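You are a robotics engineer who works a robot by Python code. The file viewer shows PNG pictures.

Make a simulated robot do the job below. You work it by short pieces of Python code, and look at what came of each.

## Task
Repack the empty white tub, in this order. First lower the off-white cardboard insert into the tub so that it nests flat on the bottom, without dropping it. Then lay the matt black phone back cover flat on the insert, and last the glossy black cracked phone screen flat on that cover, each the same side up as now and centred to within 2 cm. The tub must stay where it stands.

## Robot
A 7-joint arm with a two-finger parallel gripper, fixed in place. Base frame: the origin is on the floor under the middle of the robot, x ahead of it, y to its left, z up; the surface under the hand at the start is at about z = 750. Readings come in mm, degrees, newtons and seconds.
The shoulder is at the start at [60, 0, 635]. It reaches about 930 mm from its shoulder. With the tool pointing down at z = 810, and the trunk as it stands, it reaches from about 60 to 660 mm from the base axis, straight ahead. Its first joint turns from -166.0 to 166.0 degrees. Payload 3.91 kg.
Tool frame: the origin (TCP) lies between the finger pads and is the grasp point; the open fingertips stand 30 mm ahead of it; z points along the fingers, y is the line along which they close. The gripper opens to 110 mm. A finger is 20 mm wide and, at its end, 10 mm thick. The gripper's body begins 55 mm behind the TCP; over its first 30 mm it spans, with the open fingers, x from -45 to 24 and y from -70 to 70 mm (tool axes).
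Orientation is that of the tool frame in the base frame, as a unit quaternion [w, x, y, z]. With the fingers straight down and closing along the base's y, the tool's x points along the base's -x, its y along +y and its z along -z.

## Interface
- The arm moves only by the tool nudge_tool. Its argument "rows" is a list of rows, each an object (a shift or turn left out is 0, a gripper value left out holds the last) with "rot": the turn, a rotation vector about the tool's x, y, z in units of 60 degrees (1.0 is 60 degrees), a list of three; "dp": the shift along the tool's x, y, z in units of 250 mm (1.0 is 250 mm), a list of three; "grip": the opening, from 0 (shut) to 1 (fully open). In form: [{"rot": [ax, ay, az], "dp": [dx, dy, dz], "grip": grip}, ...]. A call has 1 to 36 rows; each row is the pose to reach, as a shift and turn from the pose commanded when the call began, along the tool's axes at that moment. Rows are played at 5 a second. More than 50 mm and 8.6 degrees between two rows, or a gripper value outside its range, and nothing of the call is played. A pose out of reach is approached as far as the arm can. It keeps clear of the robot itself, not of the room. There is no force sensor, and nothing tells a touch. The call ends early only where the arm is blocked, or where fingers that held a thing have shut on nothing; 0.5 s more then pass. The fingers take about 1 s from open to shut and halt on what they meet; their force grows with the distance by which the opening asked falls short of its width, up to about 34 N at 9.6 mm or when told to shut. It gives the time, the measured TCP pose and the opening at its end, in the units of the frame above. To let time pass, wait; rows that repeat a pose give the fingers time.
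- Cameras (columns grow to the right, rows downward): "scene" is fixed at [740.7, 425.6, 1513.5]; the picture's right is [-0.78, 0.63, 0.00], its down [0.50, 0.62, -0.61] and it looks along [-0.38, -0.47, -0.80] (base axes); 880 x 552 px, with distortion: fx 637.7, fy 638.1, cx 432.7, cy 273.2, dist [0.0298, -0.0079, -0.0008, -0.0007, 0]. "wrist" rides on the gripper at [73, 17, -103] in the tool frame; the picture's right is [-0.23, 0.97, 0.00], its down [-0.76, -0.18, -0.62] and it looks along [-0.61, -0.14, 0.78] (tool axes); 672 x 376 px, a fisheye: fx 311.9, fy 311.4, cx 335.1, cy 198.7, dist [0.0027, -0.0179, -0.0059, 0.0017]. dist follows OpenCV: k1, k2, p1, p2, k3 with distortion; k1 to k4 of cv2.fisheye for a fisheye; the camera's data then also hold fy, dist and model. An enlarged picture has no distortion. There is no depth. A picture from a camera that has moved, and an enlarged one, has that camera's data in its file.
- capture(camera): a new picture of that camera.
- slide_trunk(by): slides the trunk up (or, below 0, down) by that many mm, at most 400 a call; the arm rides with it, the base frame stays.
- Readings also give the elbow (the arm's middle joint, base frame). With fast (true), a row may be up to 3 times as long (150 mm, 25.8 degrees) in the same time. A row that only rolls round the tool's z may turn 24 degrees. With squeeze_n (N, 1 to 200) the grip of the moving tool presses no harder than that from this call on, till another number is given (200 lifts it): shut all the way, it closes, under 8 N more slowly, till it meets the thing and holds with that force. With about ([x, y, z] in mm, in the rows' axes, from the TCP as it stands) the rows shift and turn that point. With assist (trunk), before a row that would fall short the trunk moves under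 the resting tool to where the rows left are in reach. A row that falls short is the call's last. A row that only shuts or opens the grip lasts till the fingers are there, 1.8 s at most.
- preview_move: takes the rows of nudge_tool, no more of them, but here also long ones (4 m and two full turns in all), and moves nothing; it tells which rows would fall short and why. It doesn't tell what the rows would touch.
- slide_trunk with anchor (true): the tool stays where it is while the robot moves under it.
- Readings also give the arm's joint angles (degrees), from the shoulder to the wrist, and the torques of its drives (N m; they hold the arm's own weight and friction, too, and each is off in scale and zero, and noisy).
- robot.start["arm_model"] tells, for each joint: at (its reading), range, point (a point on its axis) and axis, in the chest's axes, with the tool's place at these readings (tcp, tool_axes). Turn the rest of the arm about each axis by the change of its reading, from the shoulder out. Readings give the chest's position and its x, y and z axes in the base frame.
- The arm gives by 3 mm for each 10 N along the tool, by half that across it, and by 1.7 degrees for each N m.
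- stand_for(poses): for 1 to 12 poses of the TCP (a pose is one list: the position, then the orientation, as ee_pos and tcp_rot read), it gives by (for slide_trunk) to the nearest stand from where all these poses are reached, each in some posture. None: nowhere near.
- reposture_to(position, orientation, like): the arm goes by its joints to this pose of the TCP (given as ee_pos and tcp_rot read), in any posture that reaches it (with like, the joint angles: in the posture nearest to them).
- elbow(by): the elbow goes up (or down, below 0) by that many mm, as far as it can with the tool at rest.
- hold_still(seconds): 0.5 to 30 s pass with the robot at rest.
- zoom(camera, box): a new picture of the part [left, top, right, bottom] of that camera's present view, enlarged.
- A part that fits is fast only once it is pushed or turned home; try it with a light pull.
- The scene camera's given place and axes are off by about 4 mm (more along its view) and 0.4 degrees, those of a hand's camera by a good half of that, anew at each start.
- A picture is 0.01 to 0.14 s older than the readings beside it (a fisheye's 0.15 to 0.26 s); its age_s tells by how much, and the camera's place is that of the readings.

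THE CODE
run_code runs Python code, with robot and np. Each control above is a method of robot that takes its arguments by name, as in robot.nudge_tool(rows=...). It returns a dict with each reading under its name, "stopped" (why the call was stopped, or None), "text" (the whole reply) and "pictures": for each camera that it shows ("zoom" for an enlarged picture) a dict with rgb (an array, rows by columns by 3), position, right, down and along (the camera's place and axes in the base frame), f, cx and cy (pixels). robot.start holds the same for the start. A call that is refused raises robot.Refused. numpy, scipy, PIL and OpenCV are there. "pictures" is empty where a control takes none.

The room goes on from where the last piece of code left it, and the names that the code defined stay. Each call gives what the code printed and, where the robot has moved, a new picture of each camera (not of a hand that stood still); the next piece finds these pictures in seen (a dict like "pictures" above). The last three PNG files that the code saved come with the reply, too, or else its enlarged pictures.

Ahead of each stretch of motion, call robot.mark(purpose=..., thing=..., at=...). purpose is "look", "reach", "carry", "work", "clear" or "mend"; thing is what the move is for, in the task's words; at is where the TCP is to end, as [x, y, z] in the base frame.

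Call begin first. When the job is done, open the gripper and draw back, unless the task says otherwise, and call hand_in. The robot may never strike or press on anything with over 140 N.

Request:
begin()

```text
The code runs in /workdir/runs/start0.
time: 0.0
ee_pos: [333.8, -17.9, 984.9]
tcp_rot: [-0.001, 0.0, 1.0, -0.001]
opening: 110.4
joint angles: [1.3, -9.5, -1.9, 74.6, -0.3, 114.9, -3.4]
joint torques: [-0.52, -4.85, 0.28, -6.53, 0.07, 0.05, 0.0]
elbow: [34.2, -0.4, 1009.0]
trunk travel left (down, up): [-190.0, 0.0]
chest position: [-0.8, 0.6, 634.3]
chest axes: [[1.0, 0.0002, -0.0005], [-0.0002, 1.0, -0.001], [0.0005, 0.001, 1.0]]
at 0 s; pictures: scene, wrist
```

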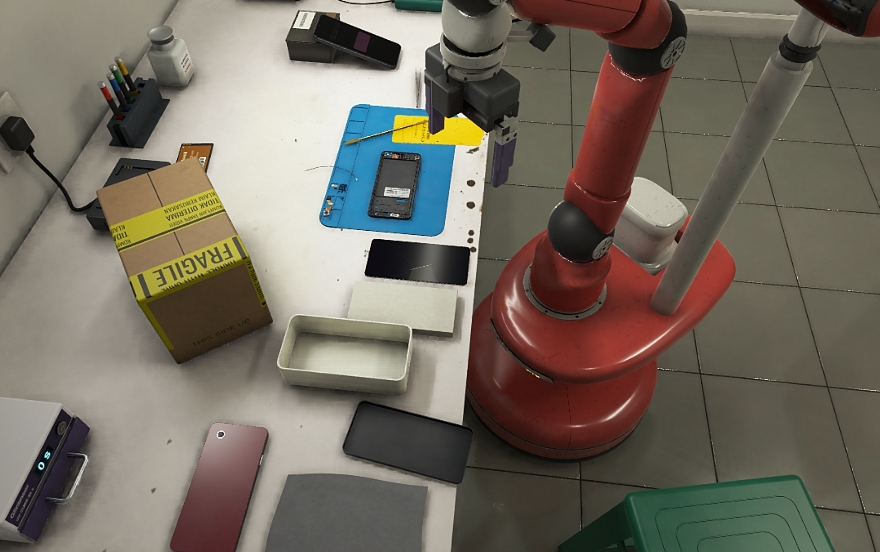

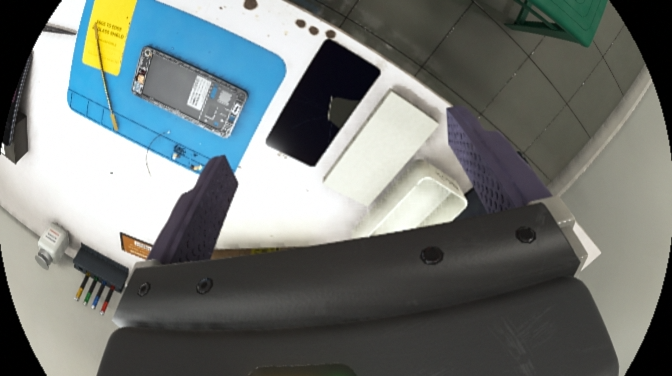

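```python
print(robot.start.keys())
print(robot.start['arm_model'])
for k,p in robot.start['pictures'].items():
    print(k,{a:b for a,b in p.items() if a!='rgb'})
from PIL import Image
z1=robot.zoom(camera='scene',box=[260,220,500,410])
z2=robot.zoom(camera='scene',box=[320,380,500,500])
z3=robot.zoom(camera='wrist',box=[250,20,480,240])
for z in (z1,z2,z3):
    p=z['pictures']['zoom'];print({a:b for a,b in p.items() if a!='rgb'},p['rgb'].shape)
```

```text
dict_keys(['stopped', 'text', 'time', 'ee_pos', 'tcp_rot', 'opening', 'joint angles', 'joint torques', 'elbow', 'trunk travel left (down, up)', 'chest position', 'chest axes', 'pictures', 'arm_model'])
{'at': [1.31, -9.47, -1.92, 74.57, -0.35, 114.88, -3.37], 'range': [[-164.0, 164.0], [-84.0, 118.0], [-147.0, 147.0], [2.0, 147.0], [-164.0, 164.0], [-115.0, 115.0], [-172.0, 172.0]], 'point': [[59.8, -0.5, -167.3], [59.7, -0.6, 0.2], [41.2, -0.3, 111.0], [35.4, -1.7, 375.8], [119.5, -7.0, 456.9], [332.3, -19.5, 555.8], [332.4, -19.5, 485.8]], 'axis': [[0.0005, 0.001, -1.0], [0.0229, 0.9997, 0.001], [-0.1649, 0.0028, 0.9863], [0.0559, 0.9984, 0.0065], [0.9054, -0.0535, 0.4212], [0.0585, 0.9983, 0.001], [0.0005, 0.001, -1.0]], 'slides': [False, False, False, False, False, False, False], 'tcp': [332.4, -19.3, 350.8], 'tool_axes': [[-1.0, -0.0002, -0.0005], [-0.0002, 1.0, 0.001], [0.0005, 0.001, -1.0]]}
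scene {'position': array([ 740.7,  425.6, 1513.5]), 'right': array([-0.7801,  0.6257,  0.    ]), 'down': array([ 0.4978,  0.6206, -0.6058]), 'along': array([-0.3791, -0.4726, -0.7956]), 'f': 637.7, 'cx': 432.7, 'cy': 273.2, 'fy': 638.1, 'dist': array([ 0.0298, -0.0079, -0.0008, -0.0007,  0.    ]), 'model': 'radial', 'age_s': 0.071}
wrist {'position': array([2.6090e+02, 6.0000e-01, 1.0897e+03]), 'right': array([ 2.271e-01,  9.738e-01, -4.000e-04]), 'down': array([ 0.7605, -0.1771,  0.6248]), 'along': array([ 0.6084, -0.1421, -0.7808]), 'f': 311.9, 'cx': 335.1, 'cy': 198.7, 'fy': 311.4, 'dist': array([ 0.0027, -0.0179, -0.0059,  0.0017]), 'model': 'fisheye', 'age_s': 0.226}
{'position': array([ 740.7,  425.6, 1513.5]), 'right': array([-0.7801,  0.6257,  0.    ]), 'down': array([ 0.4978,  0.6206, -0.6058]), 'along': array([-0.3791, -0.4726, -0.7956]), 'f': 1843.9, 'cx': 591.7, 'cy': 153.4, 'age_s': 0.071} (548, 880, 3)
{'position': array([ 740.7,  425.6, 1513.5]), 'right': array([-0.7801,  0.6257,  0.    ]), 'down': array([ 0.4978,  0.6206, -0.6058]), 'along': array([-0.3791, -0.4726, -0.7956]), 'f': 2929.3, 'cx': 543.7, 'cy': -489.8, 'age_s': 0.071} (548, 880, 3)
{'position': array([2.6090e+02, 6.0000e-01, 1.0897e+03]), 'right': array([ 2.271e-01,  9.738e-01, -4.000e-04]), 'down': array([ 0.7605, -0.1771,  0.6248]), 'along': array([ 0.6084, -0.1421, -0.7808]), 'f': 751.3, 'cx': 238.5, 'cy': 549.3, 'age_s': 0.226} (672, 672, 3)
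at 0 s; pictures: 002_zoom.png, 003_zoom.png, 004_zoom.png
```

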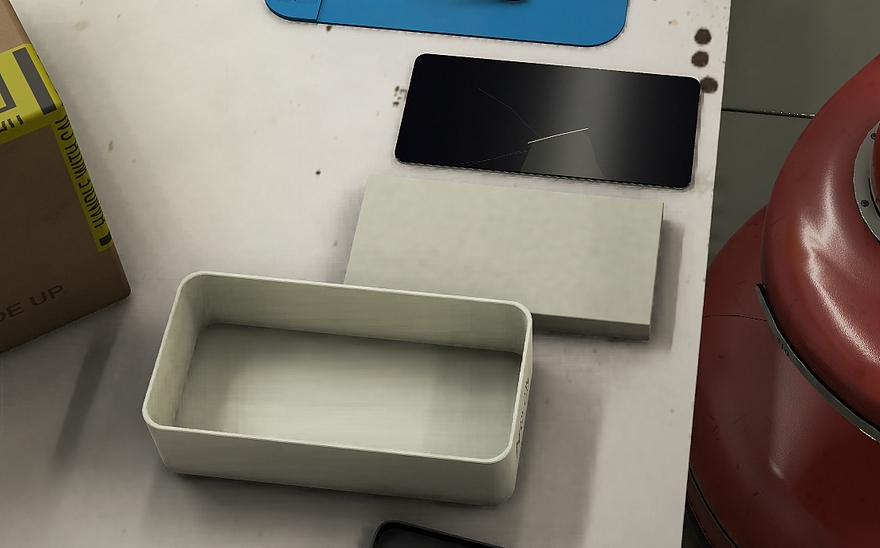

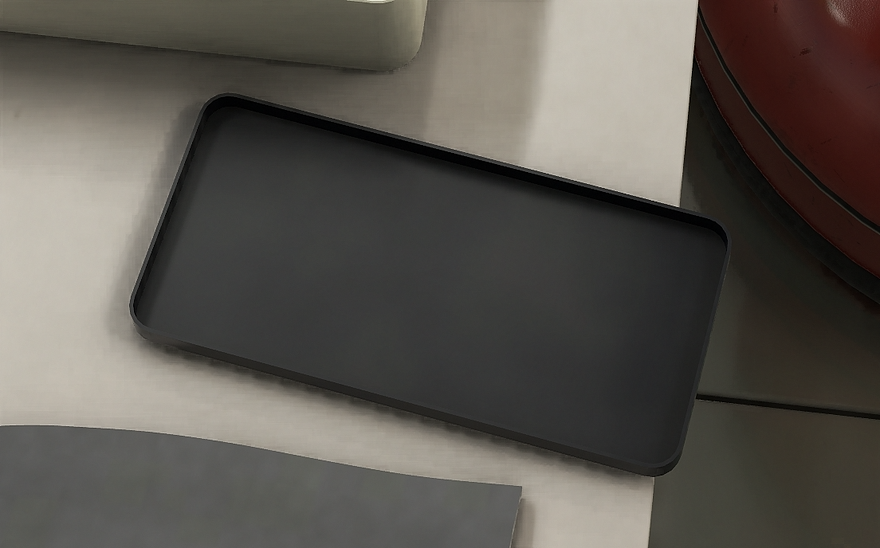

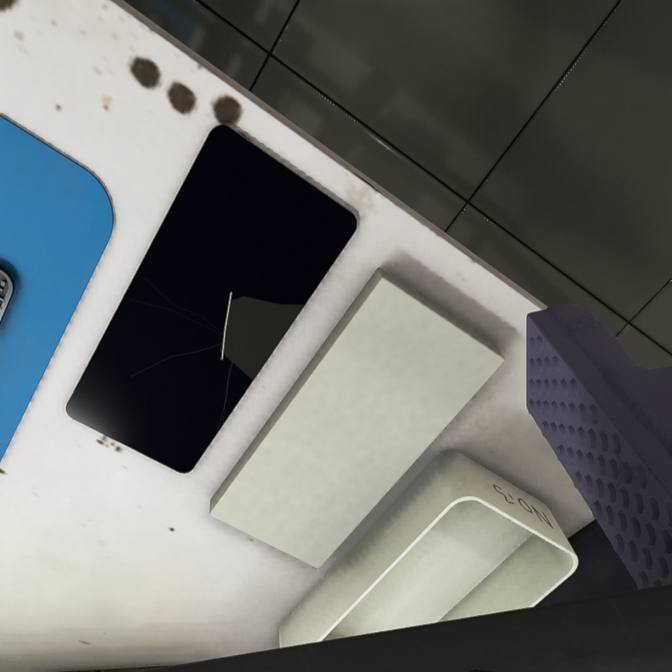

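```python
Z={}
def zm(name,cam,box):
    Z[name]=robot.zoom(camera=cam,box=box)['pictures']['zoom']; return Z[name]
Z['s1']=z1['pictures']['zoom'];Z['s2']=z2['pictures']['zoom'];Z['w1']=z3['pictures']['zoom']
zm('tub','scene',[270,305,420,400]);zm('ins','scene',[335,265,475,352]);zm('scr','scene',[350,220,490,307])
```

```text
at 0 s; pictures: 005_zoom.png, 006_zoom.png, 007_zoom.png
```

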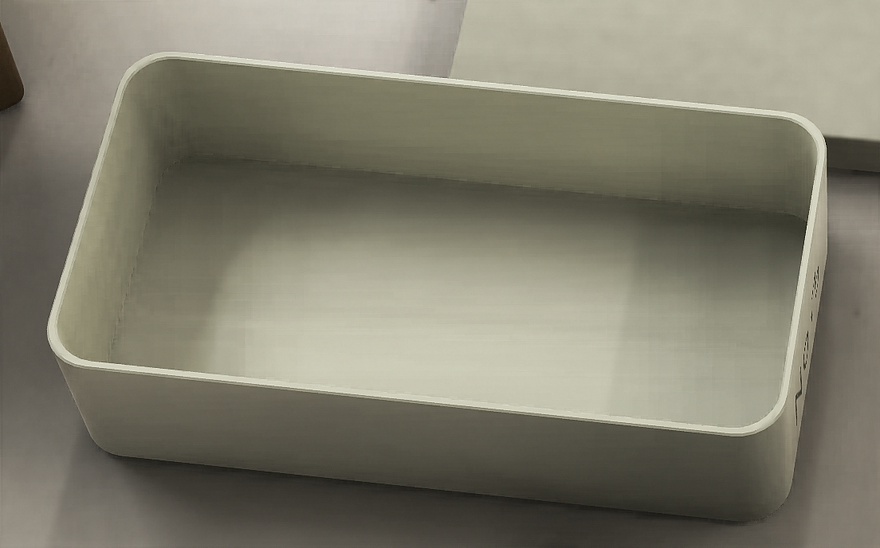

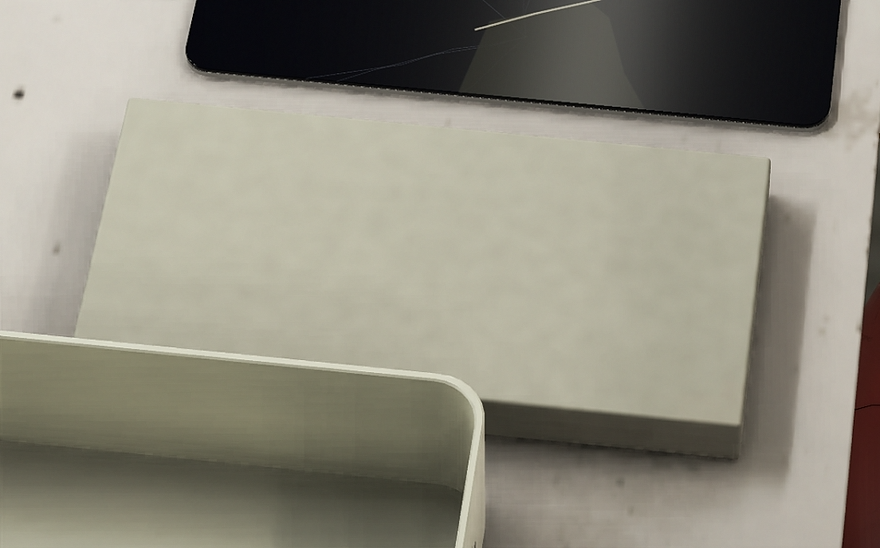

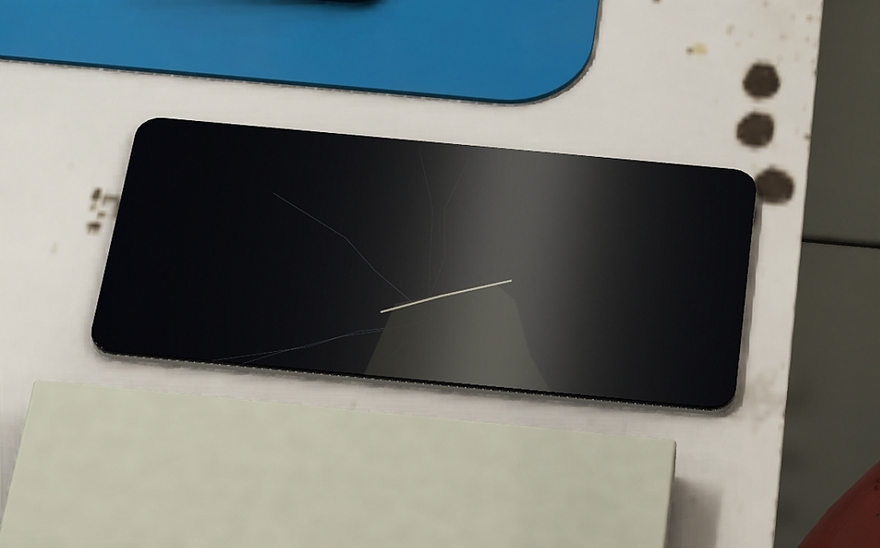

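```python
import cv2
from scipy.spatial.transform import Rotation as Rot
np.set_printoptions(precision=1,suppress=True)
def ray(p,u,v):
    if p.get('model')=='fisheye':
        K=np.array([[p['f'],0,p['cx']],[0,p['fy'],p['cy']],[0,0,1]])
        x,y=cv2.fisheye.undistortPoints(np.array([[[u,v]]],float),K,p['dist'])[0,0]
    elif p.get('model')=='radial':
        K=np.array([[p['f'],0,p['cx']],[0,p['fy'],p['cy']],[0,0,1]])
        x,y=cv2.undistortPoints(np.array([[[u,v]]],float),K,p['dist'])[0,0]
    else: x,y=(u-p['cx'])/p['f'],(v-p['cy'])/p['f']
    d=x*p['right']+y*p['down']+p['along'];return p['position'],d/np.linalg.norm(d)
def onz(p,u,v,z):
    o,d=ray(p,u,v);return o+d*(z-o[2])/d[2]
def tri(*obs):
    A=np.zeros((3,3));b=np.zeros(3);R=[ray(*o) for o in obs]
    for o,d in R:
        M=np.eye(3)-np.outer(d,d);A+=M;b+=M@o
    x=np.linalg.solve(A,b)
    return x,[round(float(np.linalg.norm(np.cross(x-o,d))),1) for o,d in R]
def proj(p,X):
    X=np.atleast_2d(X)-p['position'];c=np.stack([X@p['right'],X@p['down'],X@p['along']],1)
    if 'model' in p:
        K=np.array([[p['f'],0,p['cx']],[0,p['fy'],p['cy']],[0,0,1]])
        if p['model']=='fisheye': return cv2.fisheye.projectPoints(c[None],np.zeros(3),np.zeros(3),K,p['dist'])[0][0]
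        return cv2.projectPoints(c,np.zeros(3),np.zeros(3),K,p['dist'])[0][:,0]
    return c[:,:2]/c[:,2:]*p['f']+[p['cx'],p['cy']]
w=Z['w1']
for n,a,b in [('spot1',(Z['scr'],761,79),(w,145,72)),('spot2',(Z['scr'],756,130),(w,181,97)),('spot3',(Z['scr'],775,185),(w,227,109)),
 ('dot',(Z['ins'],18,94),(w,171.5,529)),('yel',(Z['scr'],698,48),(w,106,102)),
 ('ins FR',(Z['ins'],771,158),(w,382,273)),('ins NR',(Z['ins'],741,425),(w,504,358)),('ins FL',(Z['ins'],128,98),(w,210,515)),
 ('crackA',(Z['scr'],511,281),(w,231,293)),('crackB',(Z['scr'],381,312),(w,222,358)),
 ('tub FR',(Z['tub'],815,122),(w,467,496)),('tub NR',(Z['tub'],772,426),(w,578,564))]:
    print(n,*tri(a,b))
zm('w2','wrist',[330,120,480,250]);zm('w3','wrist',[255,30,395,175]);
```

```text
spot1 [288.2 -41.7 766.4] [1.2, 1.2]
spot2 [298.9 -31.2 764.8] [1.1, 1.1]
spot3 [306.6 -15.3 764.6] [1.0, 1.0]
dot [497.7 -95.4 760.3] [3.6, 3.6]
yel [294.  -58.8 766.8] [1.2, 1.2]
ins FR [378.3  33.4 773.6] [1.7, 1.7]
ins NR [428.9  83.  772.4] [1.4, 1.4]
ins FL [483.2 -69.1 774.6] [3.4, 3.4]
crackA [375.1 -30.8 765.5] [1.8, 1.8]
crackB [404.2 -42.5 764.5] [2.5, 2.5]
tub FR [479.1  56.2 803.6] [2.9, 2.9]
tub NR [533.5 109.7 802.1] [1.4, 1.4]
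at 0 s; pictures: 008_zoom.png, 009_zoom.png
```

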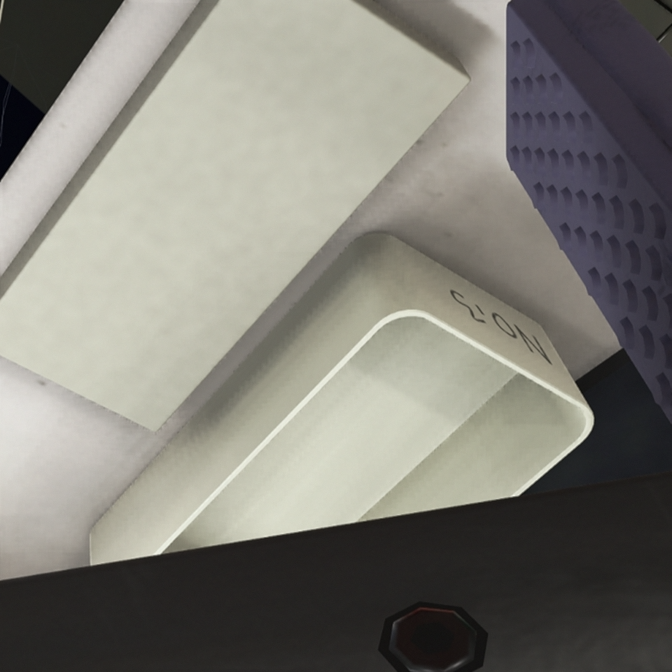

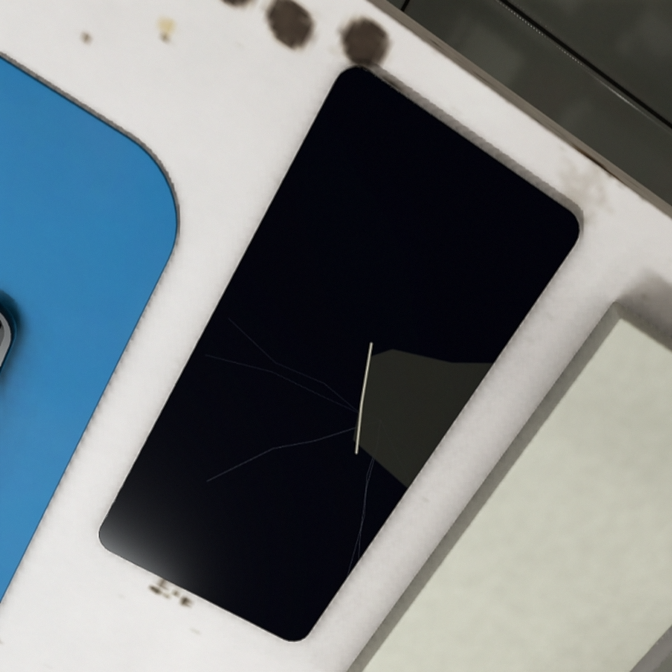

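```python
def line(p,pts,z):
    P=np.array([onz(p,u,v,z)[:2] for u,v in pts]);c=P.mean(0);d=np.linalg.svd(P-c)[2][0];return c,d
def isect(a,b):
    t=np.linalg.solve(np.stack([a[1],-b[1]],1),b[0]-a[0]);return a[0]+t[0]*a[1]
def rect(p,edges,z,name=''):
    L=[line(p,e,z) for e in edges];C=np.array([isect(L[i],L[(i+1)%4]) for i in range(4)])
    print(name,z,'c',C.mean(0),'sides',np.array([np.linalg.norm(C[i]-C[i-1]) for i in range(4)]),'ang',np.array([np.degrees(np.arctan2(l[1][1],l[1][0]))%180 for l in L]));return C
for z0 in (750,760):
    print(rect(Z['tub'],[[(180,53),(780,111)],[(826,160),(788,395)],[(735,436),(90,367)],[(49,325),(120,88)]],z0+42,'tub outer'))
    rect(Z['tub'],[[(180,59),(780,117)],[(818,160),(780,395)],[(735,428),(90,360)],[(57,325),(127,90)]],z0+42,'tub inner')
    print(rect(Z['ins'],[[(128,98),(771,158)],[(771,158),(741,425)],[(741,425),(485,400)],[(76,333),(128,98)]],z0+12,'ins'))
    print(rect(Z['scr'],[[(165,117),(735,169)],[(757,190),(735,390)],[(715,406),(110,350)],[(92,335),(136,135)]],z0+2,'scr'))
    print(rect(Z['s2'],[[(240,94),(705,215)],[(732,245),(681,450)],[(645,468),(155,334)],[(131,300),(203,112)]],z0+7,'cover'))
    # heights
    a=onz(Z['ins'],739,459,z0)
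    for h in (10,12,14,16): print(h,proj(Z['ins'],a+[0,0,h]))
    print('tub bottom near edge',line(Z['tub'],[(120,456),(735,521)],z0),'far inner',line(Z['tub'],[(200,158),(800,217)],z0+2))
    print('table edge',onz(Z['s2'],697,0,z0),onz(Z['s2'],648,547,z0),onz(Z['scr'],823,0,z0),onz(Z['scr'],775,547,z0))
```

```text
tub outer 792 c [560.2  19.3] sides [166.   84.3 165.9  83.6] ang [134.8  44.5 134.5  44.6]
[[471.9  48.8]
 [532.  107.9]
 [648.3 -10.4]
 [588.8 -69.1]]
tub inner 792 c [560.2  19.2] sides [162.4  80.8 162.4  80.3] ang [134.8  44.6 134.6  44.7]
ins 762 c [452.3  -2. ] sides [150.7  72.8 149.9  72.9] ang [134.7  44.7 134.7  45.3]
[[373.5  25.8]
 [425.3  77. ]
 [530.8 -29.5]
 [479.5 -81.4]]
scr 752 c [380.2 -58.8] sides [154.6  72.8 153.8  73.3] ang [134.5  44.4 134.7  45. ]
[[ 300.   -29.4]
 [ 352.1   21.5]
 [ 460.3  -87.8]
 [ 408.4 -139.7]]
cover 757 c [566.1 160.2] sides [152.1  72.1 152.6  72.4] ang [125.7  35.9 125.8  35.5]
[[492.5 200.9]
 [550.8 243.2]
 [640.1 119.4]
 [581.2  77.4]]
10 [[740.2 435. ]]
12 [[740.5 430.1]]
14 [[740.7 425.3]]
16 [[740.9 420.4]]
tub bottom near edge (array([590.5,  48.3]), array([-0.7,  0.7])) far inner (array([532.4,  -6.5]), array([-0.7,  0.7]))
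table edge [454.1 139.5 750. ] [566.3 251.2 750. ] [249.  -63.4 750. ] [369.4  56.7 750. ]
tub outer 802 c [562.7  24.9] sides [163.7  83.2 163.6  82.4] ang [134.8  44.5 134.5  44.6]
[[475.6  54. ]
 [534.9 112.3]
 [649.6  -4.3]
 [590.9 -62.3]]
tub inner 802 c [562.7  24.9] sides [160.2  79.6 160.1  79.1] ang [134.8  44.6 134.6  44.7]
ins 772 c [456.1   3.7] sides [148.7  71.9 147.9  71.9] ang [134.7  44.7 134.7  45.3]
[[378.4  31.1]
 [429.5  81.7]
 [533.6 -23.5]
 [483.  -74.6]]
scr 762 c [384.9 -52.5] sides [152.5  71.8 151.8  72.4] ang [134.5  44.4 134.7  45. ]
[[ 305.8  -23.4]
 [ 357.2   26.8]
 [ 463.9  -81.1]
 [ 412.7 -132.2]]
cover 767 c [568.4 163.7] sides [150.1  71.1 150.6  71.4] ang [125.7  35.9 125.8  35.5]
[[495.7 203.9]
 [553.4 245.6]
 [641.4 123.5]
 [583.3  82. ]]
10 [[740.3 434.6]]
12 [[740.5 429.7]]
14 [[740.7 424.8]]
16 [[740.9 419.9]]
tub bottom near edge (array([592.4,  53.3]), array([-0.7,  0.7])) far inner (array([535.1,  -0.8]), array([-0.7,  0.7]))
table edge [457.8 143.2 760. ] [568.6 253.5 760. ] [255.4 -57.  760. ] [374.3  61.5 760. ]
at 0 s; pictures: none, as the robot has not moved
```

```python
zm('g','scene',[405,60,545,195]);zm('w4','wrist',[375,75,450,140]);zm('w5','wrist',[130,140,260,270]);
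```

```text
at 0 s; pictures: 010_zoom.png, 011_zoom.png, 012_zoom.png
```

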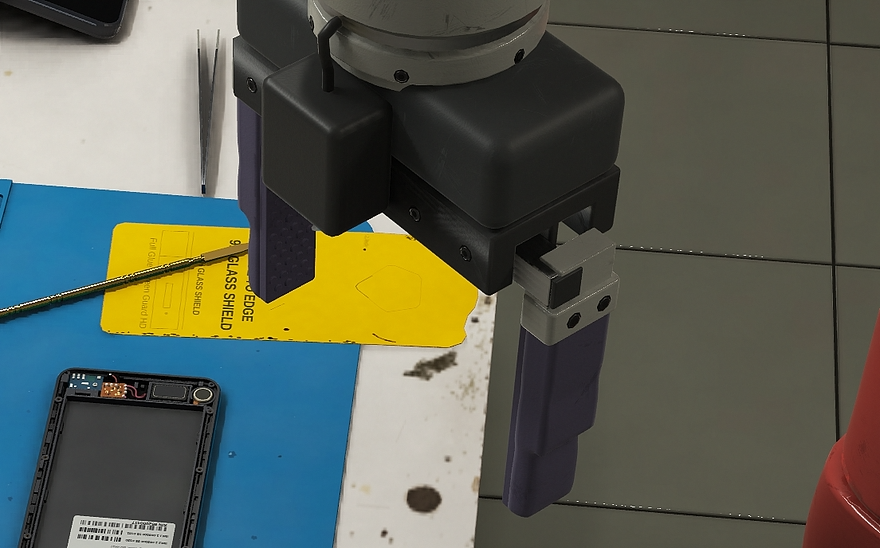

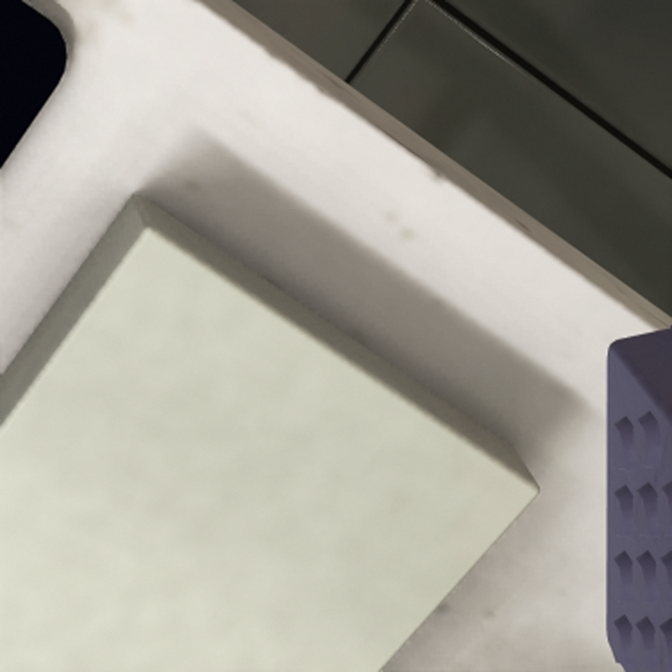

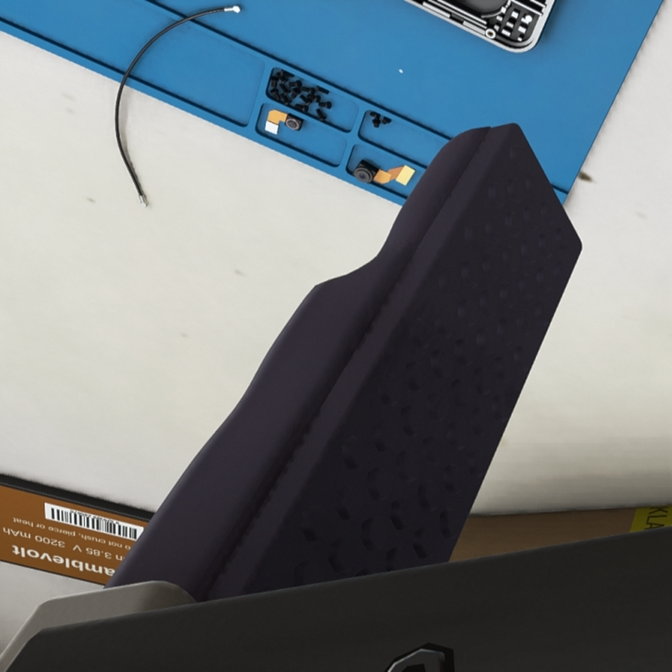

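```python
def Rq(q): return Rot.from_quat([q[1],q[2],q[3],q[0]]).as_matrix()
P0=np.array(robot.start['ee_pos']);R0=Rq(robot.start['tcp_rot'])
print(robot.start['tcp_rot'],robot.start['ee_pos'])
def ontool(p,u,v,ax,val,P=P0,R=R0):
    o,d=ray(p,u,v);o=R.T@(o-P);d=R.T@d;return o+d*(val-o[ax])/d[ax]
for uv in [(517,124),(582,247),(450,563),(243,592)]: print('pad',uv,ontool(Z['w5'],*uv,1,-55))
for uv in [(517,124),(490,127),(465,131),(450,142),(405,200),(378,258),(350,275),(316,286),(240,402),(105,585),(200,600)]: print('side',uv,ontool(Z['w5'],*uv,0,10))
for s in (-1,1):
    T=np.array([[-10,55*s,30],[10,55*s,30],[-10,65*s,30],[10,65*s,30]])
    print(proj(Z['g'],P0+T@R0.T).tolist())
for uv in [(268,303),(315,278)]: print(ontool(Z['g'],*uv,1,-55))
for uv in [(503,500),(522,517),(530,457),(516,445)]: print(ontool(Z['g'],*uv,0,-10))
for uv in [(522,517),(572,490),(530,457),(590,428)]: print(ontool(Z['g'],*uv,1,65))
zm('g2','scene',[475,130,535,195]);zm('w6','wrist',[435,95,560,220]);
```

```text
[-0.001, 0.0, 1.0, -0.001] [333.8, -17.9, 984.9]
pad (517, 124) [  9.5 -55.   29.6]
pad (582, 247) [ -9.9 -55.   29.4]
pad (450, 563) [-10.  -55.  -24.5]
pad (243, 592) [ 10.4 -55.  -43.7]
side (517, 124) [ 10.  -54.4  28.5]
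side (490, 127) [ 10.  -58.3  29.3]
side (465, 131) [ 10.  -61.9  29.7]
side (450, 142) [ 10.  -63.2  27.5]
side (405, 200) [ 10.  -64.4  15. ]
side (378, 258) [ 10.  -63.    3.2]
side (350, 275) [ 10.  -65.3   0.8]
side (316, 286) [ 10. -69.  -0.]
side (240, 402) [ 10.  -68.7 -18.3]
side (105, 585) [ 10.  -69.9 -40. ]
side (200, 600) [ 10.  -59.2 -43.4]
[[260.04424112839325, 337.85654534834873], [308.623402570297, 311.5912575757593], [240.56216651631038, 321.44027562024246], [289.0443573113557, 295.4688662962984]]
[[489.9029996731894, 531.5434834580476], [539.4761337313611, 501.68725104669454], [512.3253108702384, 550.4372982014733], [561.9805977665692, 520.2185823711616]]
[ -6.7 -55.   17.4]
[ 12.5 -55.   17.5]
[-10.   59.1  13.6]
[-10.   67.5  14.1]
[-10.   68.  -10.4]
[-10.   62.1 -10.6]
[-7.4 65.  17.6]
[12.7 65.  19.1]
[-6.8 65.  -6.2]
[17.  65.  -3.4]
at 0 s; pictures: 013_zoom.png, 014_zoom.png
```

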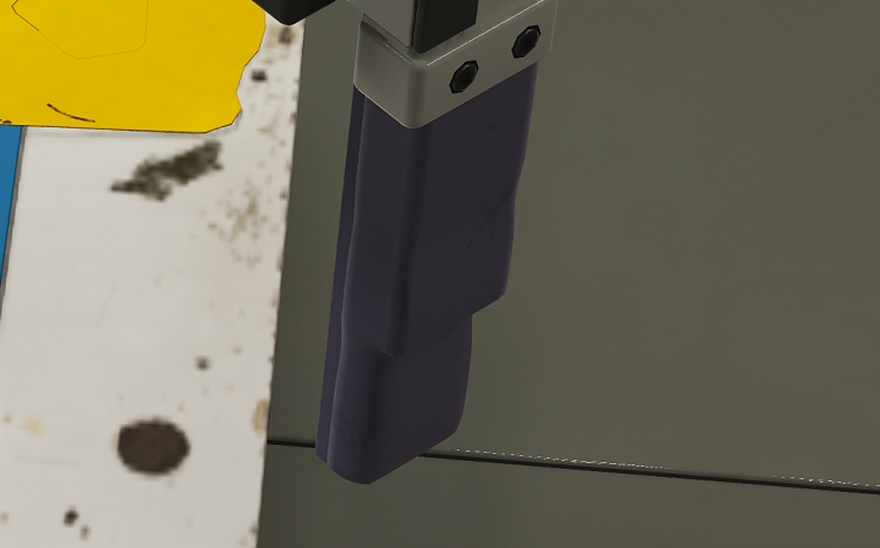

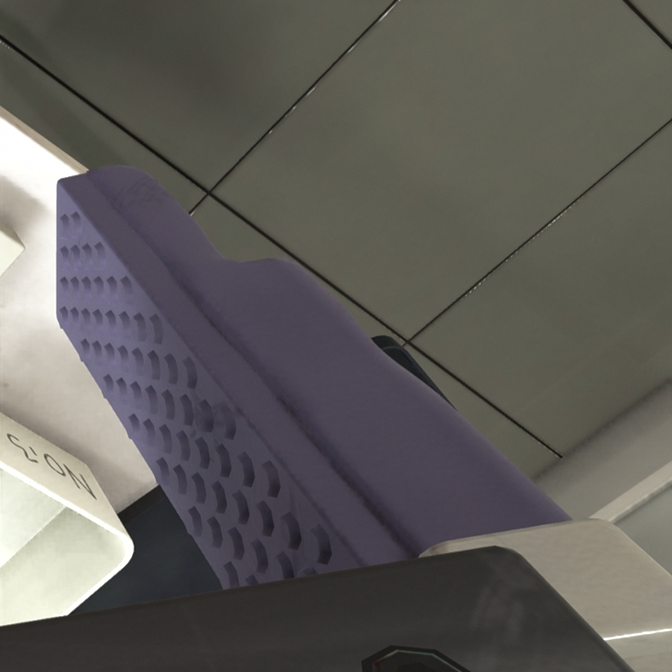

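```python
from scipy.optimize import least_squares
for k in Z: Z[k]['cam']='wrist' if k.startswith('w') else 'scene'
def corr(p,x):
    q=dict(p);x=x[:6] if p['cam']=='scene' else x[6:12]
    M=np.stack([p['right'],p['down'],p['along']],1)
    q['position']=p['position']+M@x[:3];M=M@Rot.from_rotvec(np.radians(x[3:6])).as_matrix()
    q['right'],q['down'],q['along']=M.T;return q
def tp(v,P=P0,R=R0): return P+R@np.array(v,float)
known=[(Z['g'],268,303,tp([-10,-55,30])),(Z['g'],315,278,tp([10,-55,30])),(Z['g2'],316,453,tp([-10,55,30])),
       (Z['w5'],517,122,tp([10,-55,30])),(Z['w5'],583,247,tp([-10,-55,30])),(Z['w6'],57,178,tp([10,55,30])),(Z['w6'],57,320,tp([-10,55,30]))]
pts=[('spot1',1,[(Z['scr'],761,79),(w,145,72)]),('spot2',1,[(Z['scr'],756,130),(w,181,97)]),('spot3',1,[(Z['scr'],775,185),(w,227,109)]),
 ('dot',1,[(Z['ins'],18,94),(w,171.5,529)]),('yel',1,[(Z['scr'],698,48),(w,106,102)]),('d2',1,[(Z['ins'],56,249),(Z['w2'],42,383)]),('d3',1,[(Z['scr'],657,27),(w,58,107)]),
 ('ins FR',0,[(Z['ins'],771,158),(Z['w4'],148,224)]),('ins NR',0,[(Z['ins'],741,425),(Z['w4'],540,490)]),
 ('crackA',0,[(Z['scr'],511,281),(Z['w3'],371,343)]),('crackB',0,[(Z['scr'],381,312),(Z['w3'],356.5,453)])]
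def bundle(known,pts):
    X0=np.array([tri(*o)[0] for n,t,o in pts])
    def res(x):
        r=[x[:12]/np.array([4,4,7,.4,.4,.4,2.2,2.2,3.5,.25,.25,.25])]
        def e(p,u,v,X,s):
            q=corr(p,x);dist=(X-q['position'])@q['along'];return (proj(q,X)[0]-[u,v])/p['f']*dist/s
        for p,u,v,X in known: r.append(e(p,u,v,X,0.8 if p['cam']=='scene' else 0.4))
        for i,(n,t,o) in enumerate(pts):
            X=x[13+3*i:16+3*i]
            for p,u,v in o: r.append(e(p,u,v,X,0.5))
            if t: r.append([(X[2]-x[12])/0.1])
        return np.concatenate(r)
    s=least_squares(res,np.r_[np.zeros(12),750,X0.ravel()])
    sd=np.sqrt(np.diag(np.linalg.inv(s.jac.T@s.jac)))
    print('cam',np.round(s.x[:12],2).tolist(),'table',s.x[12],'+-',sd[12],'cost',s.cost,len(s.fun),'max',np.abs(s.fun).max())
    for i,(n,t,o) in enumerate(pts): print(n,s.x[13+3*i:16+3*i],sd[13+3*i:16+3*i])
    return s.x
CAL=bundle(known,pts);z0=CAL[12]
C={k:corr(Z[k],CAL) for k in Z}
def report():
    rect(C['tub'],[[(180,53),(780,111)],[(826,160),(788,395)],[(735,436),(90,367)],[(49,325),(120,88)]],z0+43,'tub outer')
    rect(C['tub'],[[(180,59),(780,117)],[(818,160),(780,395)],[(735,428),(90,360)],[(57,325),(127,90)]],z0+43,'tub inner')
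    rect(C['ins'],[[(128,98),(771,158)],[(771,158),(741,425)],[(741,425),(485,400)],[(76,333),(128,98)]],z0+14,'ins')
    rect(C['scr'],[[(165,117),(735,169)],[(757,190),(735,390)],[(715,406),(110,350)],[(92,335),(136,135)]],z0+2.5,'scr')
    rect(C['s2'],[[(240,94),(705,215)],[(732,245),(681,450)],[(645,468),(155,334)],[(131,300),(203,112)]],z0+7,'cover')
report()
zm('ta','scene',[272,305,332,395]);zm('tb','scene',[370,315,430,400]);zm('sa','scene',[440,265,480,290]);
```

```text
cam [-0.67, 7.93, 14.23, 0.04, -0.06, -0.29, -1.56, -1.21, 4.4, -0.21, -0.02, 0.16] table 752.7669455277342 +- 1.9311509869359271 cost 57.367233892932845 77 max 7.323930884868666
spot1 [290.5 -44.3 752.8] [0.8 0.8 1.9]
spot2 [301.7 -33.1 752.8] [0.8 0.8 1.9]
spot3 [309.5 -17.  752.8] [0.8 0.8 1.9]
dot [501.  -95.9 752.8] [1.3 1.2 1.9]
yel [296.3 -61.8 752.8] [0.8 0.9 1.9]
d2 [518.4 -54.2 752.8] [1.4 1.1 1.9]
d3 [295.4 -78.  752.7] [0.8 0.9 1.9]
ins FR [382.7  33.2 766.4] [0.8 0.8 1.8]
ins NR [433.   83.2 766.3] [1.  0.9 1.8]
crackA [378.5 -31.8 756. ] [0.8 0.8 1.9]
crackB [408.  -43.3 756.2] [0.9 0.9 1.9]
tub outer 795.7669455277342 c [564.6  28.1] sides [161.4  82.1 161.2  81.3] ang [135.1  44.8 134.8  44.9]
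tub inner 795.7669455277342 c [564.5  28. ] sides [157.9  78.6 157.8  78.1] ang [135.1  44.9 134.9  44.9]
ins 766.7669455277342 c [459.6   6.8] sides [146.5  70.9 145.8  70.9] ang [135.   45.  135.1  45.6]
scr 755.2669455277342 c [388.9 -49.9] sides [150.7  71.  149.9  71.5] ang [134.9  44.6 135.1  45.2]
cover 759.7669455277342 c [569.1 164.4] sides [148.3  70.3 148.7  70.6] ang [126.   36.2 126.1  35.8]
at 0 s; pictures: 015_zoom.png, 016_zoom.png, 017_zoom.png
```

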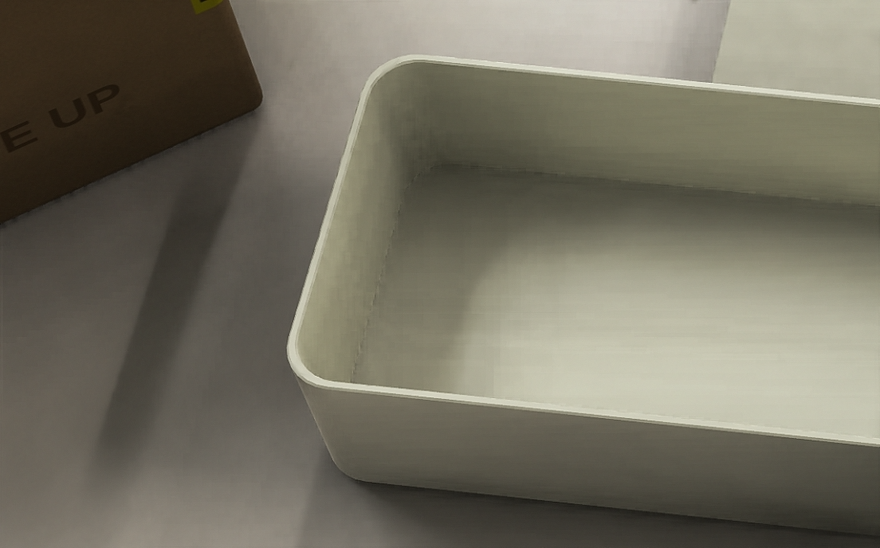

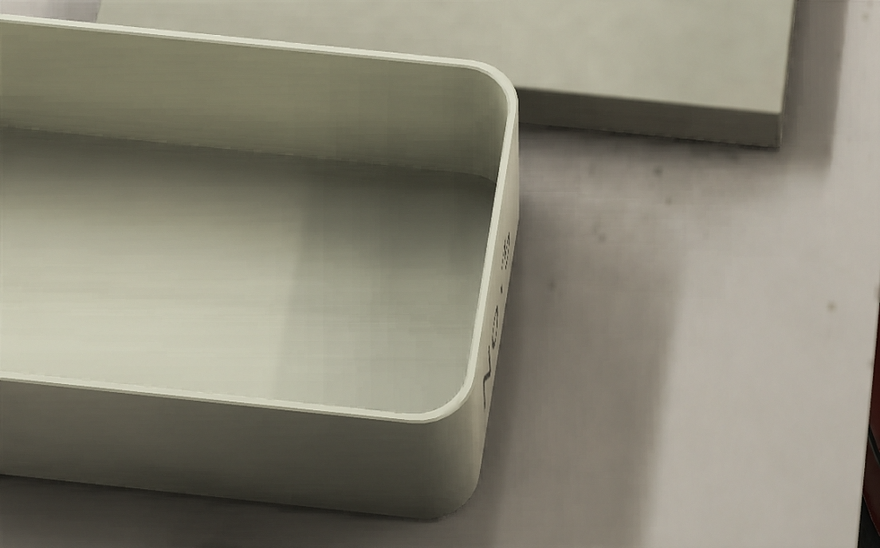

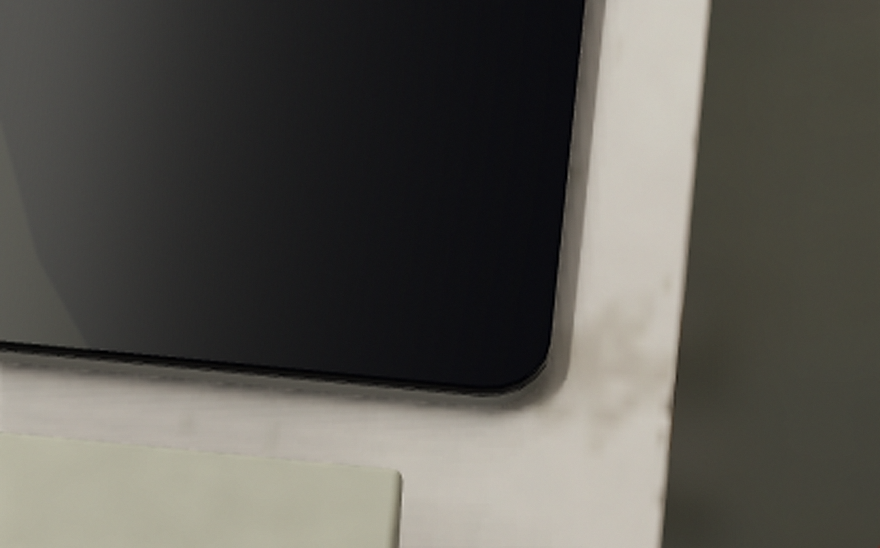

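```python
def resid(known,pts,x):
    for p,u,v,X in known:
        q=corr(p,x);print(p['cam'],u,v,proj(q,X)[0]-[u,v],' raw',proj(p,X)[0]-[u,v])
    for i,(n,t,o) in enumerate(pts):
        print(n,[proj(corr(p,x),x[13+3*i:16+3*i])[0]-[u,v] for p,u,v in o])
resid(known,pts,CAL)
for k in ['w1','w2','w3','w4','w5','w6','g']: print(k,{a:(b.tolist() if hasattr(b,'tolist') else b) for a,b in Z[k].items() if a!='rgb'})
for uv in [(57,178),(57,320),(225,590),(370,567)]: print(ontool(Z['w6'],*uv,1,55))
```

```text
scene 268 303 [-0.4  2.2]  raw [-8.  34.9]
scene 315 278 [2.2 1. ]  raw [-6.4 33.6]
scene 316 453 [-3.3 -2.2]  raw [-26.1  60.6]
wrist 517 122 [-1.7 -2. ]  raw [-0.7 -3.1]
wrist 583 247 [1.9 1.8]  raw [ 0.4 -2.2]
wrist 57 178 [-0.2 -1.7]  raw [-26.4   5.4]
wrist 57 320 [-1.1  1.6]  raw [-25.2   4.1]
spot1 [array([-0.5,  3.9]), array([-1.6, -0.8])]
spot2 [array([-0.3,  1.8]), array([-0.7, -0.4])]
spot3 [array([-0.5,  2.5]), array([-0.9, -0.7])]
dot [array([1.2, 1.2]), array([-0.5,  0.4])]
yel [array([-1.3,  4. ]), array([-1.4, -1.2])]
d2 [array([0.6, 0.9]), array([-0.6,  0.2])]
d3 [array([  0.7, -14.7]), array([6.2, 2.2])]
ins FR [array([-0.3, -0.1]), array([ 0.4, -0.4])]
ins NR [array([-1. , -0.3]), array([ 0.9, -1. ])]
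crackA [array([0.4, 0.2]), array([-0.3,  0.3])]
crackB [array([0.7, 0.4]), array([-0.5,  0.5])]
w1 {'position': [260.9, 0.6, 1089.7], 'right': [0.2271, 0.9738, -0.0004], 'down': [0.7605, -0.1771, 0.6248], 'along': [0.6084, -0.1421, -0.7808], 'f': 751.3, 'cx': 238.5, 'cy': 549.3, 'age_s': 0.226, 'cam': 'wrist'}
w2 {'position': [260.9, 0.6, 1089.7], 'right': [0.2271, 0.9738, -0.0004], 'down': [0.7605, -0.1771, 0.6248], 'along': [0.6084, -0.1421, -0.7808], 'f': 1267.1, 'cx': 20.8, 'cy': 399.3, 'age_s': 0.226, 'cam': 'wrist'}
w3 {'position': [260.9, 0.6, 1089.7], 'right': [0.2271, 0.9738, -0.0004], 'down': [0.7605, -0.1771, 0.6248], 'along': [0.6084, -0.1421, -0.7808], 'f': 1239.0, 'cx': 383.4, 'cy': 766.5, 'age_s': 0.226, 'cam': 'wrist'}
w4 {'position': [260.9, 0.6, 1089.7], 'right': [0.2271, 0.9738, -0.0004], 'down': [0.7605, -0.1771, 0.6248], 'along': [0.6084, -0.1421, -0.7808], 'f': 2402.8, 'cx': -312.6, 'cy': 1097.0, 'age_s': 0.226, 'cam': 'wrist'}
w5 {'position': [260.9, 0.6, 1089.7], 'right': [0.2271, 0.9738, -0.0004], 'down': [0.7605, -0.1771, 0.6248], 'along': [0.6084, -0.1421, -0.7808], 'f': 1226.8, 'cx': 973.3, 'cy': 304.9, 'age_s': 0.226, 'cam': 'wrist'}
w6 {'position': [260.9, 0.6, 1089.7], 'right': [0.2271, 0.9738, -0.0004], 'down': [0.7605, -0.1771, 0.6248], 'along': [0.6084, -0.1421, -0.7808], 'f': 1116.6, 'cx': -371.3, 'cy': 529.9, 'age_s': 0.226, 'cam': 'wrist'}
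g {'position': [740.7, 425.6, 1513.5], 'right': [-0.7801, 0.6257, 0.0], 'down': [0.4978, 0.6206, -0.6058], 'along': [-0.3791, -0.4726, -0.7956], 'f': 2605.8, 'cx': 267.2, 'cy': 867.1, 'age_s': 0.071, 'cam': 'scene'}
[15.  55.  19.2]
[-3.2 55.  18.8]
[ -3.5  55.  -30.7]
[ 15.4  55.  -49.1]
at 0 s; pictures: none, as the robot has not moved
```

```python
pts=[p for p in pts if p[0]!='d3']
CAL=bundle(known,pts);z0=CAL[12]
C={k:corr(Z[k],CAL) if 'cam' in Z[k] else None for k in Z}
report()
def zm(name,cam,box):
    Z[name]=robot.zoom(camera=cam,box=box)['pictures']['zoom'];Z[name]['cam']=cam; return Z[name]
zm('mat','scene',[290,95,500,245]);zm('wmat','wrist',[60,0,290,200]);
```

```text
cam [-0.48, 1.24, 11.93, -0.47, -0.1, -0.21, -1.18, -0.77, 4.2, -0.06, -0.15, 0.09] table 750.432180899241 +- 1.9864875987803967 cost 6.560224648527882 72 max 1.7040463253947884
spot1 [290.3 -44.6 750.4] [0.8 0.8 2. ]
spot2 [301.5 -33.4 750.4] [0.8 0.8 2. ]
spot3 [309.4 -17.2 750.4] [0.8 0.8 2. ]
dot [501.8 -96.7 750.4] [1.3 1.2 2. ]
yel [296.2 -62.2 750.4] [0.8 0.9 2. ]
d2 [519.2 -55.  750.4] [1.4 1.1 2. ]
ins FR [383.   33.1 763.9] [0.8 0.8 1.9]
ins NR [433.3  83.2 764.2] [1.  0.9 1.9]
crackA [378.7 -32.4 753. ] [0.8 0.9 2. ]
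crackB [408.4 -43.9 753.4] [0.9 0.9 2. ]
tub outer 793.432180899241 c [565.2  27. ] sides [162.4  82.2 162.4  81.4] ang [135.   44.7 134.8  44.7]
tub inner 793.432180899241 c [565.2  26.9] sides [158.9  78.7 159.   78.2] ang [135.   44.8 134.9  44.7]
ins 764.432180899241 c [460.2   6.4] sides [147.2  70.8 146.6  70.9] ang [135.   44.9 135.   45.4]
scr 752.932180899241 c [389.4 -50. ] sides [151.2  70.8 150.6  71.3] ang [134.8  44.6 135.   45.1]
cover 757.432180899241 c [570.  164.2] sides [149.3  70.6 149.9  70.9] ang [126.   36.1 126.1  35.6]
at 0 s; pictures: 018_zoom.png, 019_zoom.png
```

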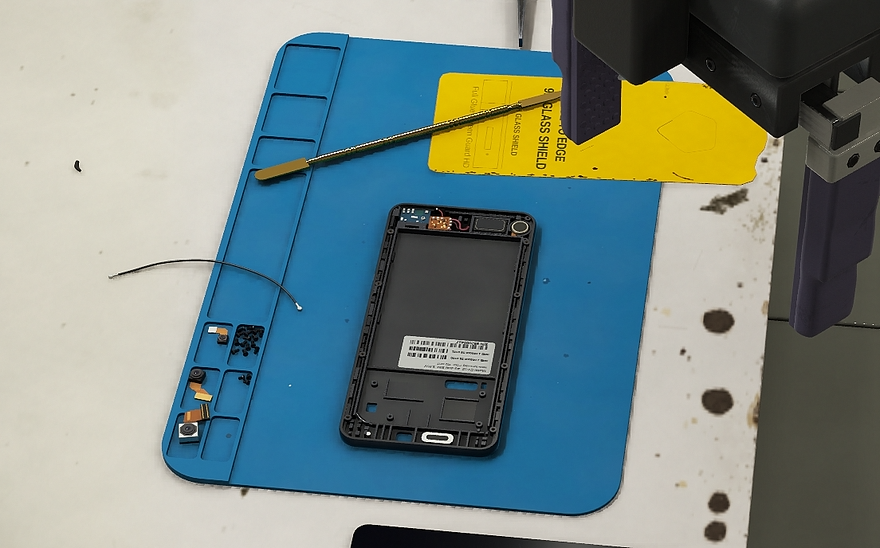

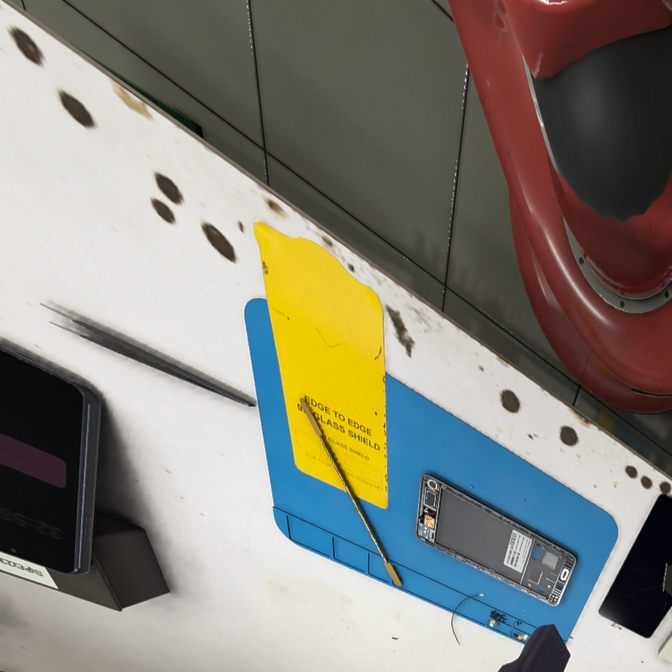

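```python
from PIL import ImageDraw
from scipy.ndimage import map_coordinates, gaussian_filter
C={k:corr(Z[k],CAL) for k in Z}
U=np.array([1,-1,0])/2**.5;V=np.array([1,1,0])/2**.5;EZ=np.array([0,0,1.])
def W(u,v,z): return u*U+v*V+z*EZ
def uvz(X): X=np.asarray(X);return np.stack([X@U,X@V,X@EZ],-1)
def ortho(p,u0,u1,v0,v1,z,s=5):
    uu,vv=np.meshgrid(np.arange(u0,u1,1/s),np.arange(v1,v0,-1/s))
    X=uu.reshape(-1,1)*U+vv.reshape(-1,1)*V+z*EZ
    m=proj(p,X).reshape(*uu.shape,2).astype(np.float32)
    return cv2.remap(p['rgb'],m[...,0],m[...,1],cv2.INTER_CUBIC)
def grid(im,u0,u1,v0,v1,s=5,st=10):
    im=Image.fromarray(im);d=ImageDraw.Draw(im)
    for u in range(int(np.ceil(u0/st)*st),int(u1),st):
        d.text(((u-u0)*s-8,0),str(u),fill='red')
        for v in range(int(np.ceil(v0/st)*st),int(v1),st):
            x,y=(u-u0)*s,(v1-v)*s;d.line([x-2,y,x+2,y],fill='red');d.line([x,y-2,x,y+2],fill='red')
    for v in range(int(np.ceil(v0/st)*st),int(v1),st): d.text((0,(v1-v)*s-5),str(v),fill='red')
    return im
for h in (41,43,45,47):
    z=z0+h
    print(h,'scene far outer v',uvz(onz(C['tub'],780,111,z)),'wrist',uvz(onz(C['w2'],378,322,z)),uvz(onz(C['w2'],156,552,z)),'| end outer u',uvz(onz(C['tub'],826,160,z)),uvz(onz(C['w2'],432,314,z)),uvz(onz(C['w2'],587,407,z)))
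print('bottom near outer',uvz(onz(C['tub'],120,456,z0)),uvz(onz(C['tub'],735,521,z0)))
print('bottom far outer (wrist)',uvz(onz(C['w2'],355,243,z0)),uvz(onz(C['w2'],96,527,z0)),'end',uvz(onz(C['w2'],398,236,z0)),uvz(onz(C['w2'],538,321,z0)))
for f in (1.5,2,3): print('floor',f,uvz(onz(C['tub'],200,158,z0+f)),uvz(onz(C['tub'],780,213,z0+f)),'far end',uvz(onz(C['tub'],155,195,z0+f)),uvz(onz(C['tub'],111,350,z0+f)),'wrist',uvz(onz(C['w2'],515,375,z0+f)),uvz(onz(C['w2'],358,520,z0+f)))
grid(ortho(C['tub'],290,470,370,470,z0+43),290,470,370,470).save('a.png')
grid(ortho(C['w2'],290,470,370,470,z0+43),290,470,370,470).save('b.png')
```

```text
Traceback (most recent call last):
  File "code10", line 3, in <module>
    C={k:corr(Z[k],CAL) for k in Z}
         ~~~~^^^^^^^^^^
  File "code7", line 4, in corr
    q=dict(p);x=x[:6] if p['cam']=='scene' else x[6:12]
                         ~^^^^^^^
KeyError: 'cam'
at 0 s; pictures: none, as the robot has not moved
```

```python
for k in Z: Z[k].setdefault('cam','wrist' if k.startswith('w') else 'scene')
C={k:corr(Z[k],CAL) for k in Z}
U=np.array([1,-1,0])/2**.5;V=np.array([1,1,0])/2**.5;EZ=np.array([0,0,1.])
def W(u,v,z): return u*U+v*V+z*EZ
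def uvz(X): X=np.asarray(X);return np.stack([X@U,X@V,X@EZ],-1)
def ortho(p,u0,u1,v0,v1,z,s=5):
    uu,vv=np.meshgrid(np.arange(u0,u1,1/s),np.arange(v1,v0,-1/s))
    X=uu.reshape(-1,1)*U+vv.reshape(-1,1)*V+z*EZ
    m=proj(p,X).reshape(*uu.shape,2).astype(np.float32)
    return cv2.remap(p['rgb'],m[...,0],m[...,1],cv2.INTER_CUBIC)
def grid(im,u0,u1,v0,v1,s=5,st=10):
    im=Image.fromarray(im);d=ImageDraw.Draw(im)
    for u in range(int(np.ceil(u0/st)*st),int(u1),st):
        d.text(((u-u0)*s-8,0),str(u),fill='red')
        for v in range(int(np.ceil(v0/st)*st),int(v1),st):
            x,y=(u-u0)*s,(v1-v)*s;d.line([x-2,y,x+2,y],fill='red');d.line([x,y-2,x,y+2],fill='red')
    for v in range(int(np.ceil(v0/st)*st),int(v1),st): d.text((0,(v1-v)*s-5),str(v),fill='red')
    return im
for h in (41,43,45,47):
    z=z0+h
    print(h,'scene far outer v',uvz(onz(C['tub'],780,111,z)),'wrist',uvz(onz(C['w2'],378,322,z)),uvz(onz(C['w2'],156,552,z)),'| end outer u',uvz(onz(C['tub'],826,160,z)),uvz(onz(C['w2'],432,314,z)),uvz(onz(C['w2'],587,407,z)))
print('bottom near outer',uvz(onz(C['tub'],120,456,z0)),uvz(onz(C['tub'],735,521,z0)))
print('bottom far outer (wrist)',uvz(onz(C['w2'],355,243,z0)),uvz(onz(C['w2'],96,527,z0)),'end',uvz(onz(C['w2'],398,236,z0)),uvz(onz(C['w2'],538,321,z0)))
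for f in (1.5,2,3): print('floor',f,uvz(onz(C['tub'],200,158,z0+f)),uvz(onz(C['tub'],780,213,z0+f)),'far end',uvz(onz(C['tub'],155,195,z0+f)),uvz(onz(C['tub'],111,350,z0+f)),'wrist',uvz(onz(C['w2'],515,375,z0+f)),uvz(onz(C['w2'],358,520,z0+f)))
grid(ortho(C['tub'],290,470,370,470,z0+43),290,470,370,470).save('a.png')
grid(ortho(C['w2'],290,470,370,470,z0+43),290,470,370,470).save('b.png')
```

```text
41 scene far outer v [311.6 376.6 791.4] wrist [310.2 380.2 791.4] [419.  380.6 791.4] | end outer u [299.5 388.3 791.4] [300.1 391.3 791.4] [300.9 454.3 791.4]
43 scene far outer v [311.4 377.8 793.4] wrist [309.4 378.8 793.4] [417.4 379.2 793.4] | end outer u [299.3 389.5 793.4] [299.3 389.9 793.4] [300.1 452.4 793.4]
45 scene far outer v [311.1 379.  795.4] wrist [308.5 377.5 795.4] [415.8 377.9 795.4] | end outer u [299.  390.7 795.4] [298.5 388.5 795.4] [299.3 450.6 795.4]
47 scene far outer v [310.9 380.3 797.4] wrist [307.7 376.2 797.4] [414.2 376.6 797.4] | end outer u [298.8 391.9 797.4] [297.8 387.1 797.4] [298.5 448.8 797.4]
bottom near outer [451.8 458.9 750.4] [311.6 459.1 750.4]
bottom far outer (wrist) [308.6 381.2 750.4] [452.3 381.3 750.4] end [299.7 390.7 750.4] [299.9 451.  750.4]
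floor 1.5 [451.8 380.8 751.9] [312.5 380.1 751.9] far end [460.  392.  751.9] [460.1 433.6 751.9] wrist [319.2 459.6 751.9] [397.7 459.9 751.9]
floor 2 [451.6 381.1 752.4] [312.4 380.4 752.4] far end [459.8 392.3 752.4] [459.9 433.8 752.4] wrist [319.  459.2 752.4] [397.4 459.5 752.4]
floor 3 [451.3 381.6 753.4] [312.3 381.  753.4] far end [459.5 392.8 753.4] [459.6 434.3 753.4] wrist [318.6 458.4 753.4] [396.8 458.7 753.4]
at 0 s; pictures: a.png, b.png
```

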